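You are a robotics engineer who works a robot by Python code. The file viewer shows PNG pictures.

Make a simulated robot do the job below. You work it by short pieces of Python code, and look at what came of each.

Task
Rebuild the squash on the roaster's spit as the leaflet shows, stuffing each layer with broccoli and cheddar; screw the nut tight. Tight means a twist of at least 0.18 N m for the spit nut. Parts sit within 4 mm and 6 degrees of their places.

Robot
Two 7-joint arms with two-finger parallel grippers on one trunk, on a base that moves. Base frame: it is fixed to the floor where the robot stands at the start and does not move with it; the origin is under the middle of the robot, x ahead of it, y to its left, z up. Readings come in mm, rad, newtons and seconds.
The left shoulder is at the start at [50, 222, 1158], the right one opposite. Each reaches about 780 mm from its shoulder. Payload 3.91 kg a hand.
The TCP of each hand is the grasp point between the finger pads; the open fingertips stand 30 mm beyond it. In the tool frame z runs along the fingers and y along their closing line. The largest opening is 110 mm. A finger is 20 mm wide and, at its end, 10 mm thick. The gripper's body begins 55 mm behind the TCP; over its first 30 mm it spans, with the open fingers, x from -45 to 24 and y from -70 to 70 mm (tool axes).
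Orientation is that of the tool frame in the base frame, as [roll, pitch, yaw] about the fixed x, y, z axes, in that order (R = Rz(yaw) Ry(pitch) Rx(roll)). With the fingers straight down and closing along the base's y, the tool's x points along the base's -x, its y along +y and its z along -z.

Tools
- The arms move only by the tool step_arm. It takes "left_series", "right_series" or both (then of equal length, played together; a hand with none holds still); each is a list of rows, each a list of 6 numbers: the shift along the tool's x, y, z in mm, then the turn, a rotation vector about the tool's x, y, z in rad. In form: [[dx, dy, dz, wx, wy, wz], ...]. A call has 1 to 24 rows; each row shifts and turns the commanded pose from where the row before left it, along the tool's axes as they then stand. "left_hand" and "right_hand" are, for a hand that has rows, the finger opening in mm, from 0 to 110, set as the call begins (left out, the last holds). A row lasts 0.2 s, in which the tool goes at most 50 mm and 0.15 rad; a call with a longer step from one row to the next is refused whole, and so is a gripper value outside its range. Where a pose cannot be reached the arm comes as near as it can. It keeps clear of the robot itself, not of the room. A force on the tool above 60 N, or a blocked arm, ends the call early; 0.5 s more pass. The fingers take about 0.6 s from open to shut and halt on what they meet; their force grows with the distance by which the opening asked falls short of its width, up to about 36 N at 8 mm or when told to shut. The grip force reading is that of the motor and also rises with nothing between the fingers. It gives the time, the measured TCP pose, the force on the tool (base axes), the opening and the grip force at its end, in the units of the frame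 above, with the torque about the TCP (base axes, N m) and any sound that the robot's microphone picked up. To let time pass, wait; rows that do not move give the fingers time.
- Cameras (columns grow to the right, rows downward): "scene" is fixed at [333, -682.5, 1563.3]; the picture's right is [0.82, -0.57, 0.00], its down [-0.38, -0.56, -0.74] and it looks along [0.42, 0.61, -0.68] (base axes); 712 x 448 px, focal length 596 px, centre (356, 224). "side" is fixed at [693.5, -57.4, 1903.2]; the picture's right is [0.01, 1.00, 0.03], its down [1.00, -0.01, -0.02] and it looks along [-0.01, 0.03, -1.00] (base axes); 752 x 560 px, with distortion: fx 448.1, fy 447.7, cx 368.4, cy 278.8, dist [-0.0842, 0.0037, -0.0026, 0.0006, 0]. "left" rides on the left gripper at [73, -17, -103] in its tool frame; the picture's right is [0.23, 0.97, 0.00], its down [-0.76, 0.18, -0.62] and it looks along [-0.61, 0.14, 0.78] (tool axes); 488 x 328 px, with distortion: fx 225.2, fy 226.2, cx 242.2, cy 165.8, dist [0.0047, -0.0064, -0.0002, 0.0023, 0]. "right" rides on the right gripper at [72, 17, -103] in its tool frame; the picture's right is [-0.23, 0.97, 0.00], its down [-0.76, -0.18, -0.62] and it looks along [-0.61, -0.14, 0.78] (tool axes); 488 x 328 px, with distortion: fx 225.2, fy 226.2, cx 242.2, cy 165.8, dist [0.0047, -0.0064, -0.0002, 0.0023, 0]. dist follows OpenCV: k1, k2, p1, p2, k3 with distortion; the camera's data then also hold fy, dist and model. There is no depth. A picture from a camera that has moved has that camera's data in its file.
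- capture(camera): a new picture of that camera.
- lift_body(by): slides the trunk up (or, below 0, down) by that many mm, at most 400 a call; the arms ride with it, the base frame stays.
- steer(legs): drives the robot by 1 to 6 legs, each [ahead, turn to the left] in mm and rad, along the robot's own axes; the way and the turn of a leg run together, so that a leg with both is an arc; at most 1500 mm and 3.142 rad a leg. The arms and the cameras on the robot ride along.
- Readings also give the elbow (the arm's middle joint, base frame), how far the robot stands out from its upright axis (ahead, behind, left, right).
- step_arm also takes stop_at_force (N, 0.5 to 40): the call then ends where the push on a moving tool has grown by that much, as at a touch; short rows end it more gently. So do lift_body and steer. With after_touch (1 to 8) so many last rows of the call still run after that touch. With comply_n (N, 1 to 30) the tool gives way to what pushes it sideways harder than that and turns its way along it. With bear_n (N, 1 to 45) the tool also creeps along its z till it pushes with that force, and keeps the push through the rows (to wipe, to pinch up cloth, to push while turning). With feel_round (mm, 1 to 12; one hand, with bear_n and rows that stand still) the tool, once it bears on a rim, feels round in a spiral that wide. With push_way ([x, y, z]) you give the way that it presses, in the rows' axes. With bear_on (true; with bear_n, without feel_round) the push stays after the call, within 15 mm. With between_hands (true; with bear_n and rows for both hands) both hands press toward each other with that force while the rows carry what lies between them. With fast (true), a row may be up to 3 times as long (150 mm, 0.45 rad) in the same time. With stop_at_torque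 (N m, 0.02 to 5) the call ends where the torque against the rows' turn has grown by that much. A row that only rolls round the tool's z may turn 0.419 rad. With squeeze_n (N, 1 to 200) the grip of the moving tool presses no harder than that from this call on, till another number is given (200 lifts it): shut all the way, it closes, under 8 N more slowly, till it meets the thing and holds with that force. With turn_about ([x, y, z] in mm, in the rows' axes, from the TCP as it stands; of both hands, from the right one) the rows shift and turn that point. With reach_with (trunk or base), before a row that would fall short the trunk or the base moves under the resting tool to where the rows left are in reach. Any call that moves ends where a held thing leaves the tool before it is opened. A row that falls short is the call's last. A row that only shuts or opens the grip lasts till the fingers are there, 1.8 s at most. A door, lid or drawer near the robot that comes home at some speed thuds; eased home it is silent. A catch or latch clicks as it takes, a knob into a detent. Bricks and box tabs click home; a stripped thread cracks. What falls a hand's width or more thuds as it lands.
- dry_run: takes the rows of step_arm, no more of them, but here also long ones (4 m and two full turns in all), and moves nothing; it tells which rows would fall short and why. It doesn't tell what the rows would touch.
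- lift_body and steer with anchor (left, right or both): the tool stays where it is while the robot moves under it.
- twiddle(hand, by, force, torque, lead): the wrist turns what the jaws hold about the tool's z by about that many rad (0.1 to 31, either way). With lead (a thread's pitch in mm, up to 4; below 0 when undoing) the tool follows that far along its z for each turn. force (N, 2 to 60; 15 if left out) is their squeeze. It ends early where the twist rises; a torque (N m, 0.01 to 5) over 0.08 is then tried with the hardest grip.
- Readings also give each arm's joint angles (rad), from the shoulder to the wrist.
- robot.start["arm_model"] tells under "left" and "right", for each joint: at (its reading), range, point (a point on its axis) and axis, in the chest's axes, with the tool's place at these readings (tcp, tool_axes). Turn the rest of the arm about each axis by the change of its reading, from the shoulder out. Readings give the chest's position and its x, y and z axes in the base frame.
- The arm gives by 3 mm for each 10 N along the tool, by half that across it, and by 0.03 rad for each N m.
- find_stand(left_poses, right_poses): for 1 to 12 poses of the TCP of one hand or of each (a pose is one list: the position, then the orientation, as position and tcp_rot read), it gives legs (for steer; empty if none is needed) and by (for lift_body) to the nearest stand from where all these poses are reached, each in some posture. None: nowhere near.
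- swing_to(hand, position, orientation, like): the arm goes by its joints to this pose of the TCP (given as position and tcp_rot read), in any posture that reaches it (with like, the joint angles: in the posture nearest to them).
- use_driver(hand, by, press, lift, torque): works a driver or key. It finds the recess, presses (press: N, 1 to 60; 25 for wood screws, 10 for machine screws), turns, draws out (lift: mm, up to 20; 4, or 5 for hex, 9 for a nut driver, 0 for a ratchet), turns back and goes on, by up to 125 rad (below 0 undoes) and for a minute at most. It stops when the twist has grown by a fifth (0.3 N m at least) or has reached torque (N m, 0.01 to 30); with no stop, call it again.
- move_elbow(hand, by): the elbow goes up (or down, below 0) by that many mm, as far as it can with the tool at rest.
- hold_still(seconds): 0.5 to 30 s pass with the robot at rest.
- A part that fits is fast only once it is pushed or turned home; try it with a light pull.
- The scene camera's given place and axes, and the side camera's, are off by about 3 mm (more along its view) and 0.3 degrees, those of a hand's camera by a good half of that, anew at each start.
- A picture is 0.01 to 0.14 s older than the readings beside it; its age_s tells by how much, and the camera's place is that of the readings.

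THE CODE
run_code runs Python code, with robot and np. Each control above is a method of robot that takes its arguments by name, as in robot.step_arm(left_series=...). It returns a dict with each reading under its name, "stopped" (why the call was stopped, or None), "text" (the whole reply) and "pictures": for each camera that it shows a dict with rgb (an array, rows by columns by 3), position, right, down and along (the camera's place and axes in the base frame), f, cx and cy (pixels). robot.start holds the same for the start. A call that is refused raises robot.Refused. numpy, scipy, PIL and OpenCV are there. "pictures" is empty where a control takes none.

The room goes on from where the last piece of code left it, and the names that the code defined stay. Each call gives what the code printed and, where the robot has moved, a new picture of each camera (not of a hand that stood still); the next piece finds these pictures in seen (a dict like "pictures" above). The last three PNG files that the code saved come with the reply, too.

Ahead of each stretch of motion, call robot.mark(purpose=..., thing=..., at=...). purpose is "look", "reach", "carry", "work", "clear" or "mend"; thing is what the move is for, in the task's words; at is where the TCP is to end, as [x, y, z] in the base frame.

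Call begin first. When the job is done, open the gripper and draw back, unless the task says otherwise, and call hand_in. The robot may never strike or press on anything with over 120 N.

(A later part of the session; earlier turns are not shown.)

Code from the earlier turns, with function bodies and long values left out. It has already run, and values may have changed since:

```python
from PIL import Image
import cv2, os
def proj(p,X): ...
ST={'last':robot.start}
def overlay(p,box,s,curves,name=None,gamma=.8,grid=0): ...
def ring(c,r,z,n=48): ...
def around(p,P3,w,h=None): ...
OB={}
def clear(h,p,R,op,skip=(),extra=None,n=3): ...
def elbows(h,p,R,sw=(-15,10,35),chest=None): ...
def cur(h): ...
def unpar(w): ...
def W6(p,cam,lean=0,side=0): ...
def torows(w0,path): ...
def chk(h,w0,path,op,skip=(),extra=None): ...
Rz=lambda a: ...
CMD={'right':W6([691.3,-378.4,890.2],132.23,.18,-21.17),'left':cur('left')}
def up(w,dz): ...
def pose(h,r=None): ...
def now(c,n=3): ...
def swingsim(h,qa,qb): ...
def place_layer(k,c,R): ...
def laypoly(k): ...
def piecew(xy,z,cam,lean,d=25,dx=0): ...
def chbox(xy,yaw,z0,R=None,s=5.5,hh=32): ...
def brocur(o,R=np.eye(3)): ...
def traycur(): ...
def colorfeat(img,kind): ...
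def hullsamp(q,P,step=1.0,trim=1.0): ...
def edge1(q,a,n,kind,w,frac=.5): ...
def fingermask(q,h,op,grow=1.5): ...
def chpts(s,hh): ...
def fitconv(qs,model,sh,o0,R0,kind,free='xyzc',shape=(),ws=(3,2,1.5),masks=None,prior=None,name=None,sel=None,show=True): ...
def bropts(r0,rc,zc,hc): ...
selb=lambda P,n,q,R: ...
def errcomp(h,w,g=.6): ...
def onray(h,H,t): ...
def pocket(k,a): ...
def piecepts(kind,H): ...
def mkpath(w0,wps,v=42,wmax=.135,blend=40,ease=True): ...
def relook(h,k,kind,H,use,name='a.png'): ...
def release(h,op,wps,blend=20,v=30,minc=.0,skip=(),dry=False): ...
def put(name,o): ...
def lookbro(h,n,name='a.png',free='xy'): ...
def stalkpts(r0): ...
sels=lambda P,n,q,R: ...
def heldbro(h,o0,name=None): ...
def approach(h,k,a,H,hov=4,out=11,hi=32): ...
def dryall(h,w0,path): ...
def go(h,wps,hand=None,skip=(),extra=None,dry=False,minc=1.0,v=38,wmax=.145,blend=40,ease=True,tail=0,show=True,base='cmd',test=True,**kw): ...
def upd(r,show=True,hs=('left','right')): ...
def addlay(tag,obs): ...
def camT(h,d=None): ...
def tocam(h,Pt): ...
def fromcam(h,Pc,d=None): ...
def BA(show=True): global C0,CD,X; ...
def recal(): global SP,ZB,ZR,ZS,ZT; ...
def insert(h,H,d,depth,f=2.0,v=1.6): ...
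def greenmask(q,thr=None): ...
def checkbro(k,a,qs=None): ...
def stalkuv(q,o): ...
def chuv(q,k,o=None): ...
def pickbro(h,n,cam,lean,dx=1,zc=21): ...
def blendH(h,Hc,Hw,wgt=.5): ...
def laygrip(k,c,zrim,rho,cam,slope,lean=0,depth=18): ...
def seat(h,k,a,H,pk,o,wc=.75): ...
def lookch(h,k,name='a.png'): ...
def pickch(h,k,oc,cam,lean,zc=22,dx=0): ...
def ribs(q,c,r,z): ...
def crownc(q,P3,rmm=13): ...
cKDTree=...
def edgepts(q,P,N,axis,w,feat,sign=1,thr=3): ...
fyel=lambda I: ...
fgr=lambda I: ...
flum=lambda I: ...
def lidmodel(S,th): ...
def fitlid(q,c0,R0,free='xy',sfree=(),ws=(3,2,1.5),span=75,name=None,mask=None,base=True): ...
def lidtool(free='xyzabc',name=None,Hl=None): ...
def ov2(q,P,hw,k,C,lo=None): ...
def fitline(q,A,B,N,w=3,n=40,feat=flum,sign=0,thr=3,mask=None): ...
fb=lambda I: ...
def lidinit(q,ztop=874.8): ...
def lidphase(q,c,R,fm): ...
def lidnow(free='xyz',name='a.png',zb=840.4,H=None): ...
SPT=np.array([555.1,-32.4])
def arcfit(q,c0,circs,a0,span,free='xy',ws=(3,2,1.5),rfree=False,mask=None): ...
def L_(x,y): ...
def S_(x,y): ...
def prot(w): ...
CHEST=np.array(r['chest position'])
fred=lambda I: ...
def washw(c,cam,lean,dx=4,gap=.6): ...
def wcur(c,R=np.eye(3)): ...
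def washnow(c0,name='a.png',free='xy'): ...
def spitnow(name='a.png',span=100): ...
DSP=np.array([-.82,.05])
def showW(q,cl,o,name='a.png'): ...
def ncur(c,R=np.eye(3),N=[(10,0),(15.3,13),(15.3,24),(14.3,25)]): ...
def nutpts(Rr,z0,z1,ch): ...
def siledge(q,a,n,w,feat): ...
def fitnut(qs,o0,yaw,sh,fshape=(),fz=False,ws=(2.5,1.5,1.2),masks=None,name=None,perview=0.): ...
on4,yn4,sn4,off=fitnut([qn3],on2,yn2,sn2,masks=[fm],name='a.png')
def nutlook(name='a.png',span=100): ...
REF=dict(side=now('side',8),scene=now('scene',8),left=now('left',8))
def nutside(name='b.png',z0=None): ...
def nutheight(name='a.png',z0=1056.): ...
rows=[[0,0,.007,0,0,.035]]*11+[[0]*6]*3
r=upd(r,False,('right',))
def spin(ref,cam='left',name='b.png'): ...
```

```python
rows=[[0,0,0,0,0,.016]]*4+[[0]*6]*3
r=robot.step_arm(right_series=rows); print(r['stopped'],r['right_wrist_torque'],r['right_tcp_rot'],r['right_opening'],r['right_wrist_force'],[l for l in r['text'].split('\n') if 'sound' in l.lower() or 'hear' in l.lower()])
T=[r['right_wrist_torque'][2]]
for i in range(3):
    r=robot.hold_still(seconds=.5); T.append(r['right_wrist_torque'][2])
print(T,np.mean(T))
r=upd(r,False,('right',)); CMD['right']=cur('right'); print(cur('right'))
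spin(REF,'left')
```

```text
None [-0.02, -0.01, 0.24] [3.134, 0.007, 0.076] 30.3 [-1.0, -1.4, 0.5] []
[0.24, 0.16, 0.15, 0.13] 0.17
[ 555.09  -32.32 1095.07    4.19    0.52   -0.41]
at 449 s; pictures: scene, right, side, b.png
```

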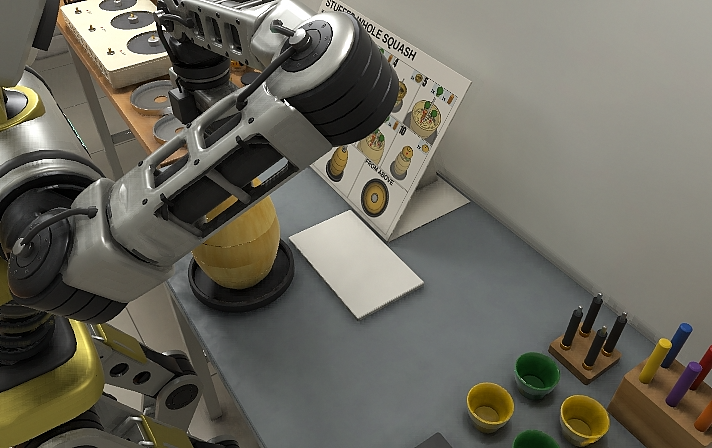

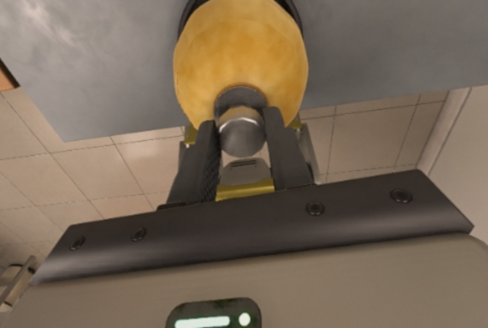

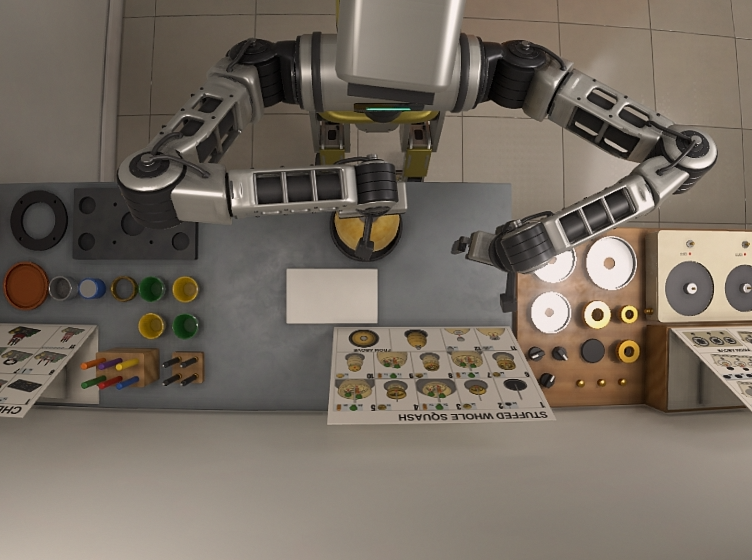

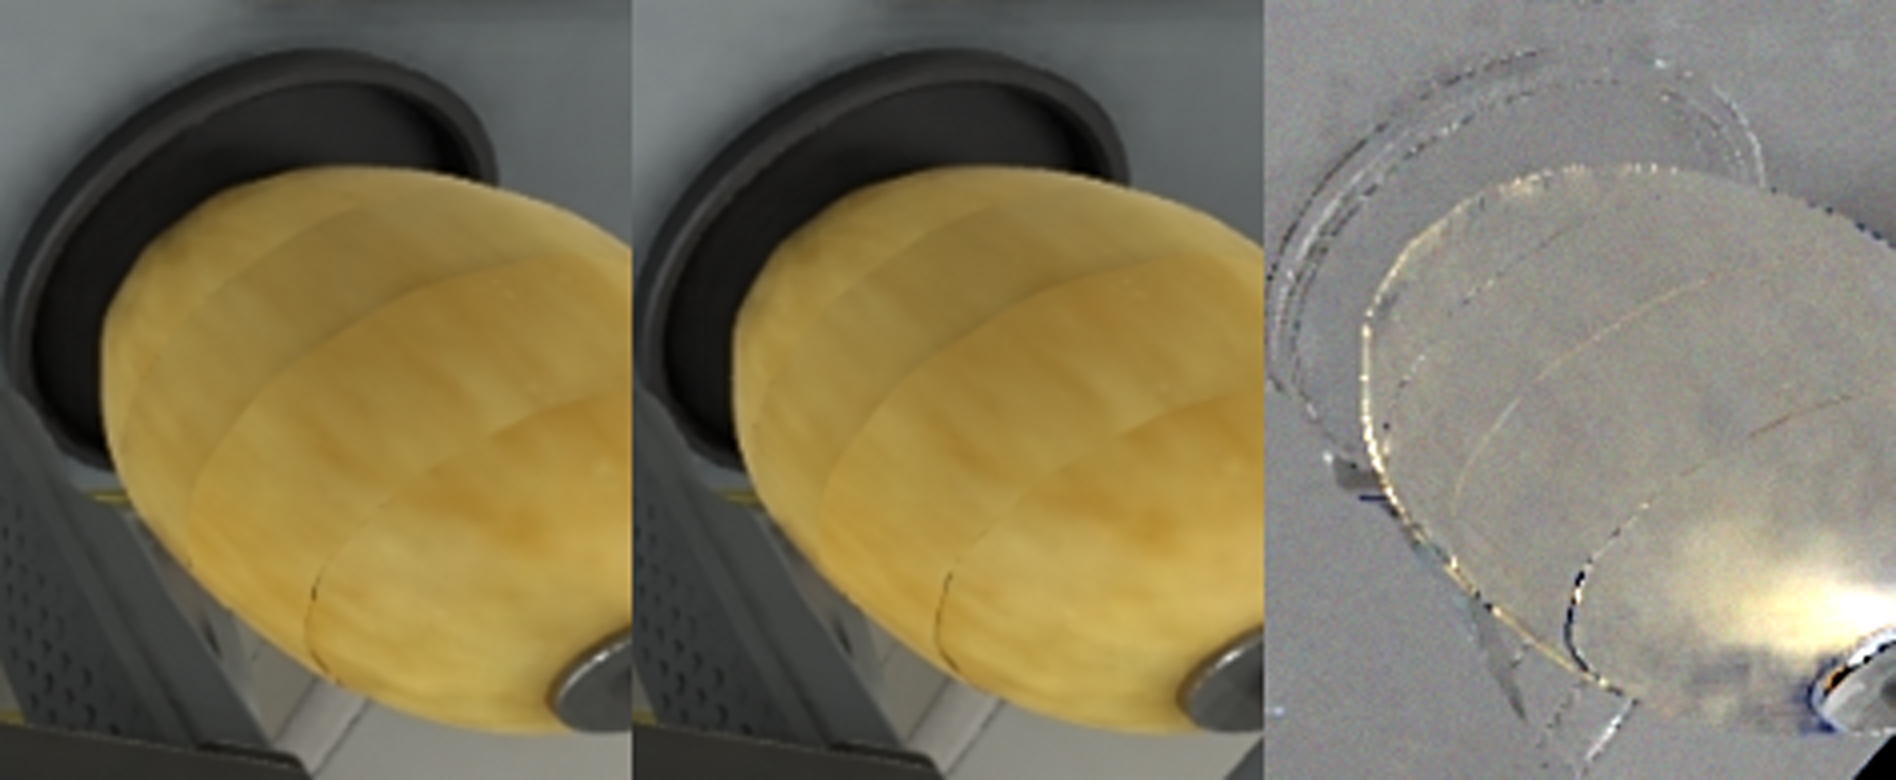

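```python
cs_=np.array(now('scene',1)['position']); Ln=np.linspace(cs_,[555,-32,1050],200)
for P in [(690,-280,1080),(720,-280,1000),(740,-290,970),(700,-300,980),(760,-260,980)]:
    w=W6(P,0); W,E=elbows('right',*unpar(w),(-15,10,35)); S=CHEST+[50,-222,0]
    print(P,[ (e.round().tolist(),round(cKDTree(Ln).query(np.vstack([np.linspace(S,e,30),np.linspace(e,W,30)]))[0].min())) for e in E],clear('right',*unpar(w),48,n=2))
```

```text
(690, -280, 1080) [([500.0, -469.0, 1161.0], 118), ([472.0, -469.0, 1255.0], 88), ([452.0, -428.0, 1341.0], 20)] [('tray', 201.4), ('table', 209.4)]
(720, -280, 1000) [([506.0, -461.0, 1119.0], 127), ([499.0, -464.0, 1213.0], 99), ([498.0, -428.0, 1301.0], 44)] [('tray', 122.3), ('table', 129.4)]
(740, -290, 970) [([510.0, -456.0, 1106.0], 129), ([509.0, -460.0, 1196.0], 102), ([515.0, -426.0, 1280.0], 53)] [('tray', 96.2), ('table', 99.4)]
(700, -300, 980) [([480.0, -476.0, 1107.0], 137), ([476.0, -480.0, 1205.0], 111), ([482.0, -443.0, 1295.0], 55)] [('tray', 109.2), ('table', 109.4)]
(760, -260, 980) [([537.0, -435.0, 1113.0], 118), ([535.0, -438.0, 1200.0], 90), ([536.0, -405.0, 1280.0], 44)] [('tray', 100.0), ('table', 109.4)]
at 449 s; pictures: none, as the robot has not moved
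```

```python
OB['nutp']=(np.array([555.3,-32.3,1053.]),np.array([[0,0],[10,0],[10,14],[16,14],[16,28],[0,28]]))
w0=CMD['right']; wE=W6([705,-280,1020],0)
path=mkpath(w0,[up(w0,42),W6([630,-170,1120],2),wE],34,.135,[14,60]); print(len(path),chk('right',w0,path,50)); print(dryall('right',w0,path))
robot.mark(purpose='clear',thing='spit nut',at=list(map(float,wE[:3])))
rows=[[0.]*6]*2+torows(w0,path)
r=upd(robot.step_arm(right_series=rows,right_hand=60.),True,('right',)); CMD['right']=cur('right'); print([l for l in r['text'].split('\n') if 'sound' in l.lower()])
qc=nutside('a.png',z0=1053.6)
qs=now('side',8)
Image.fromarray(np.hstack([cv2.resize(overlay(qc,(170,140,310,320),6,[]),(700,900)),cv2.resize(overlay(qs,around(qs,[555,-32,980],45),10,[]),(900,900))])).save('b.png')
```

```text
14 [('nutp', (8.8, 0)), ('spit', (24.6, 0)), ('washerp', (28.5, 0)), ('lid', (31.8, 0)), ('tray', (141.8, 13))]
every row is in reach
right pose [ 705.07 -280.3  1021.95   -0.16   -0.22   -0.06] F [0.1, 0.3, -0.1] T [0.04, -0.02, 0.01] op 60.2 gf 0.0 q [ 1.98  1.06 -1.9   1.88 -1.38  1.54  0.79] elb [487.4, -470.3, 1217.8]
t 453.2 stopped: None chest [284.2, -0.2, 1157.8]
  > right joints allow a turn about the tool's z of: [2.269, -3.665]
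[]
at 453 s; pictures: scene, right, side, a.png, b.png
```

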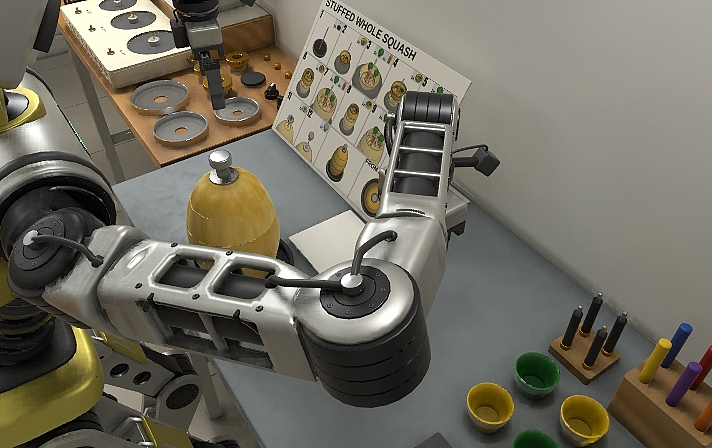

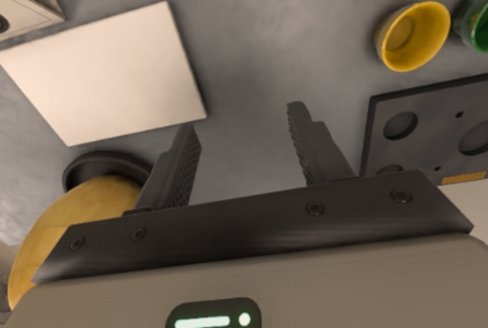

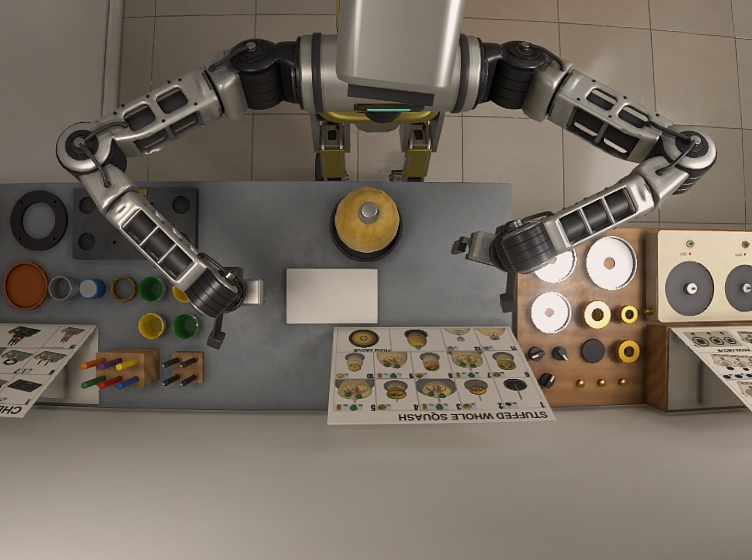

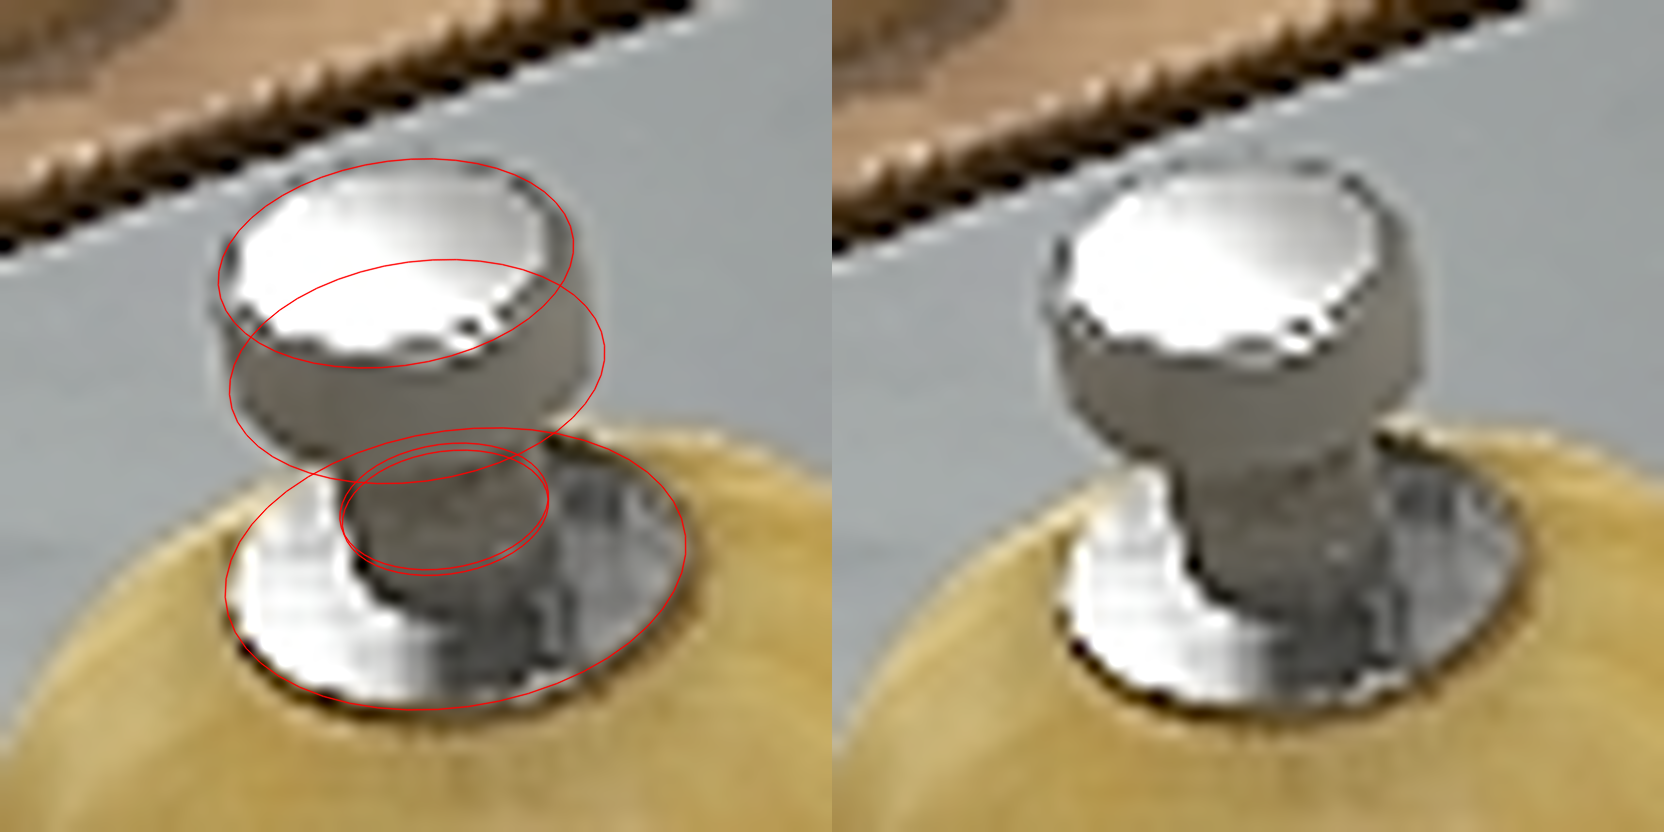

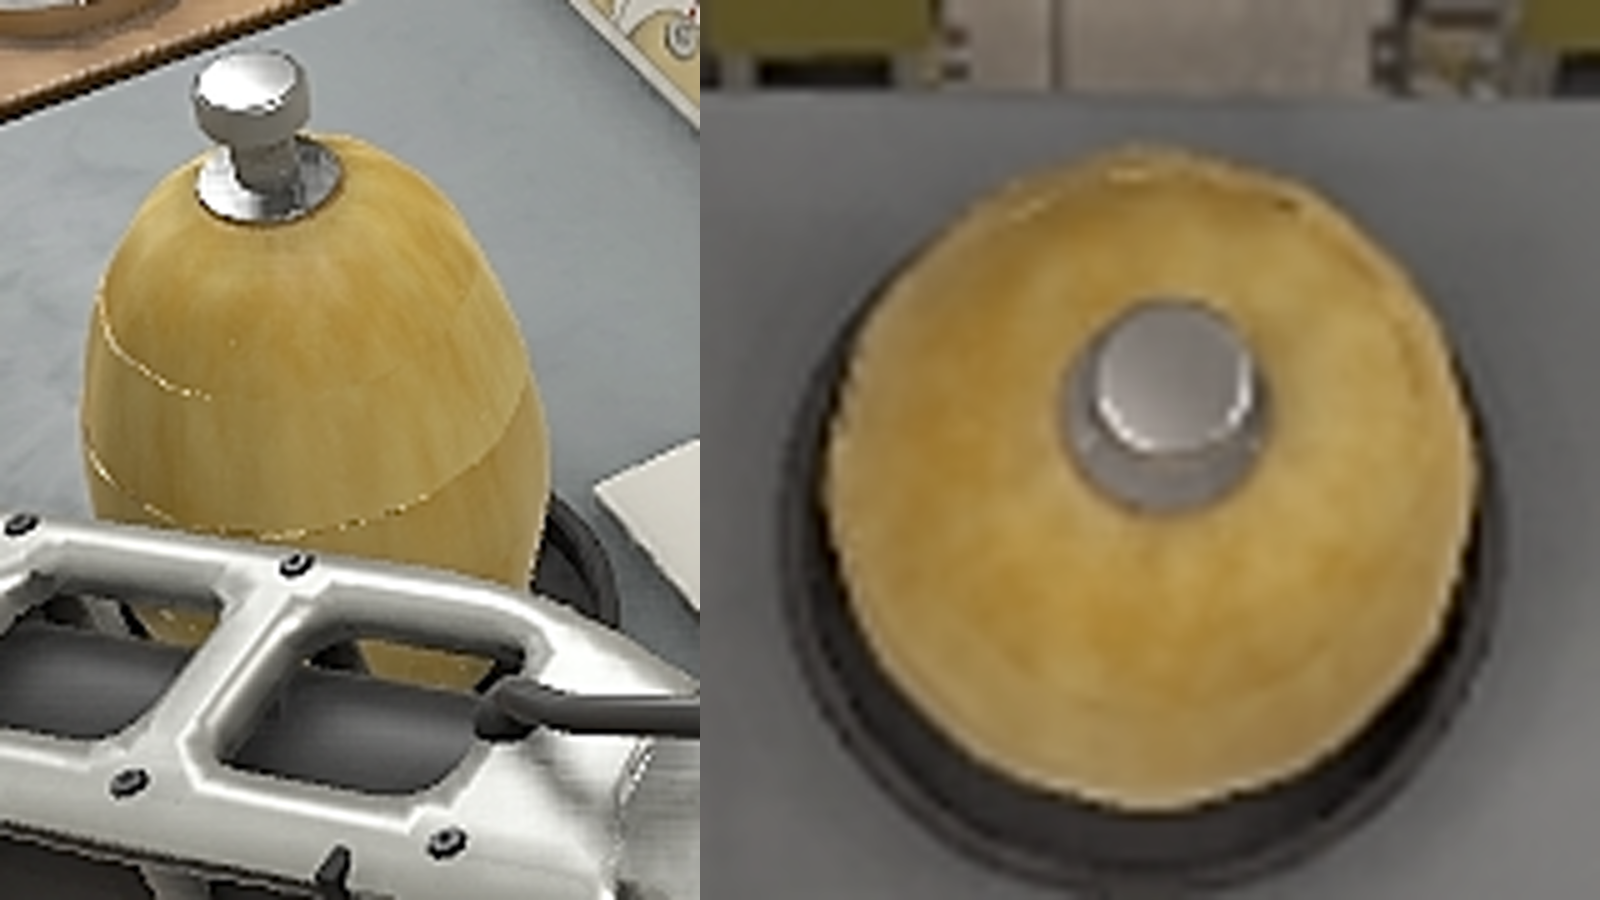

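```python
a=robot.start['pictures']['side']['rgb'].astype(float); b=now('side',6)['rgb'].astype(float)
D=np.clip(abs(b-a)*3,0,255)
Image.fromarray(cv2.resize(np.vstack([a[170:430],b[170:430],D[170:430]]).astype(np.uint8),None,fx=2,fy=2,interpolation=cv2.INTER_CUBIC)).save('a.png')
print(ST['last']['left_opening'],ST['last']['right_opening'])
```

```text
110.1 60.2
at 453 s; pictures: a.png
```

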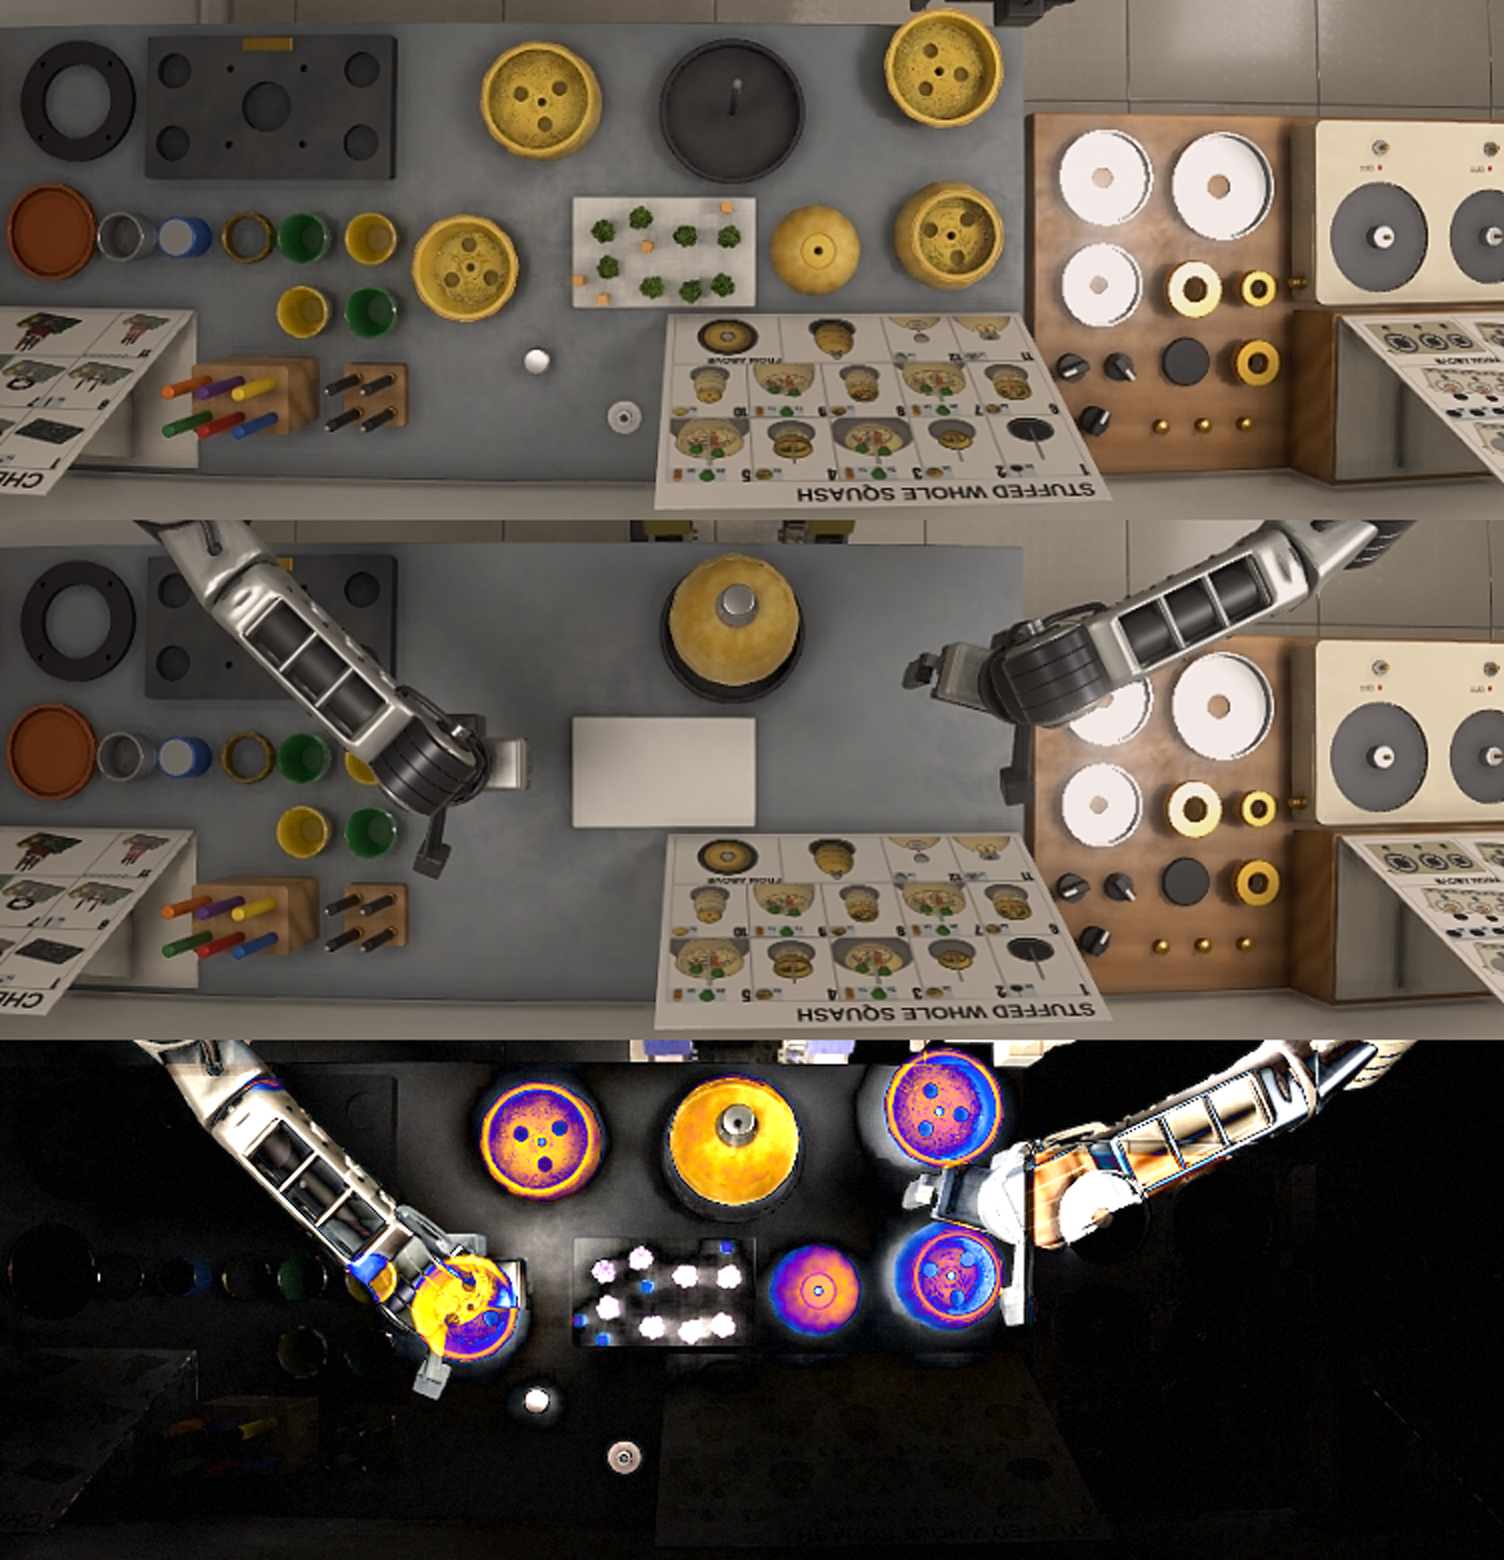

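Request:
hand_in()

```text
Handed in.
```

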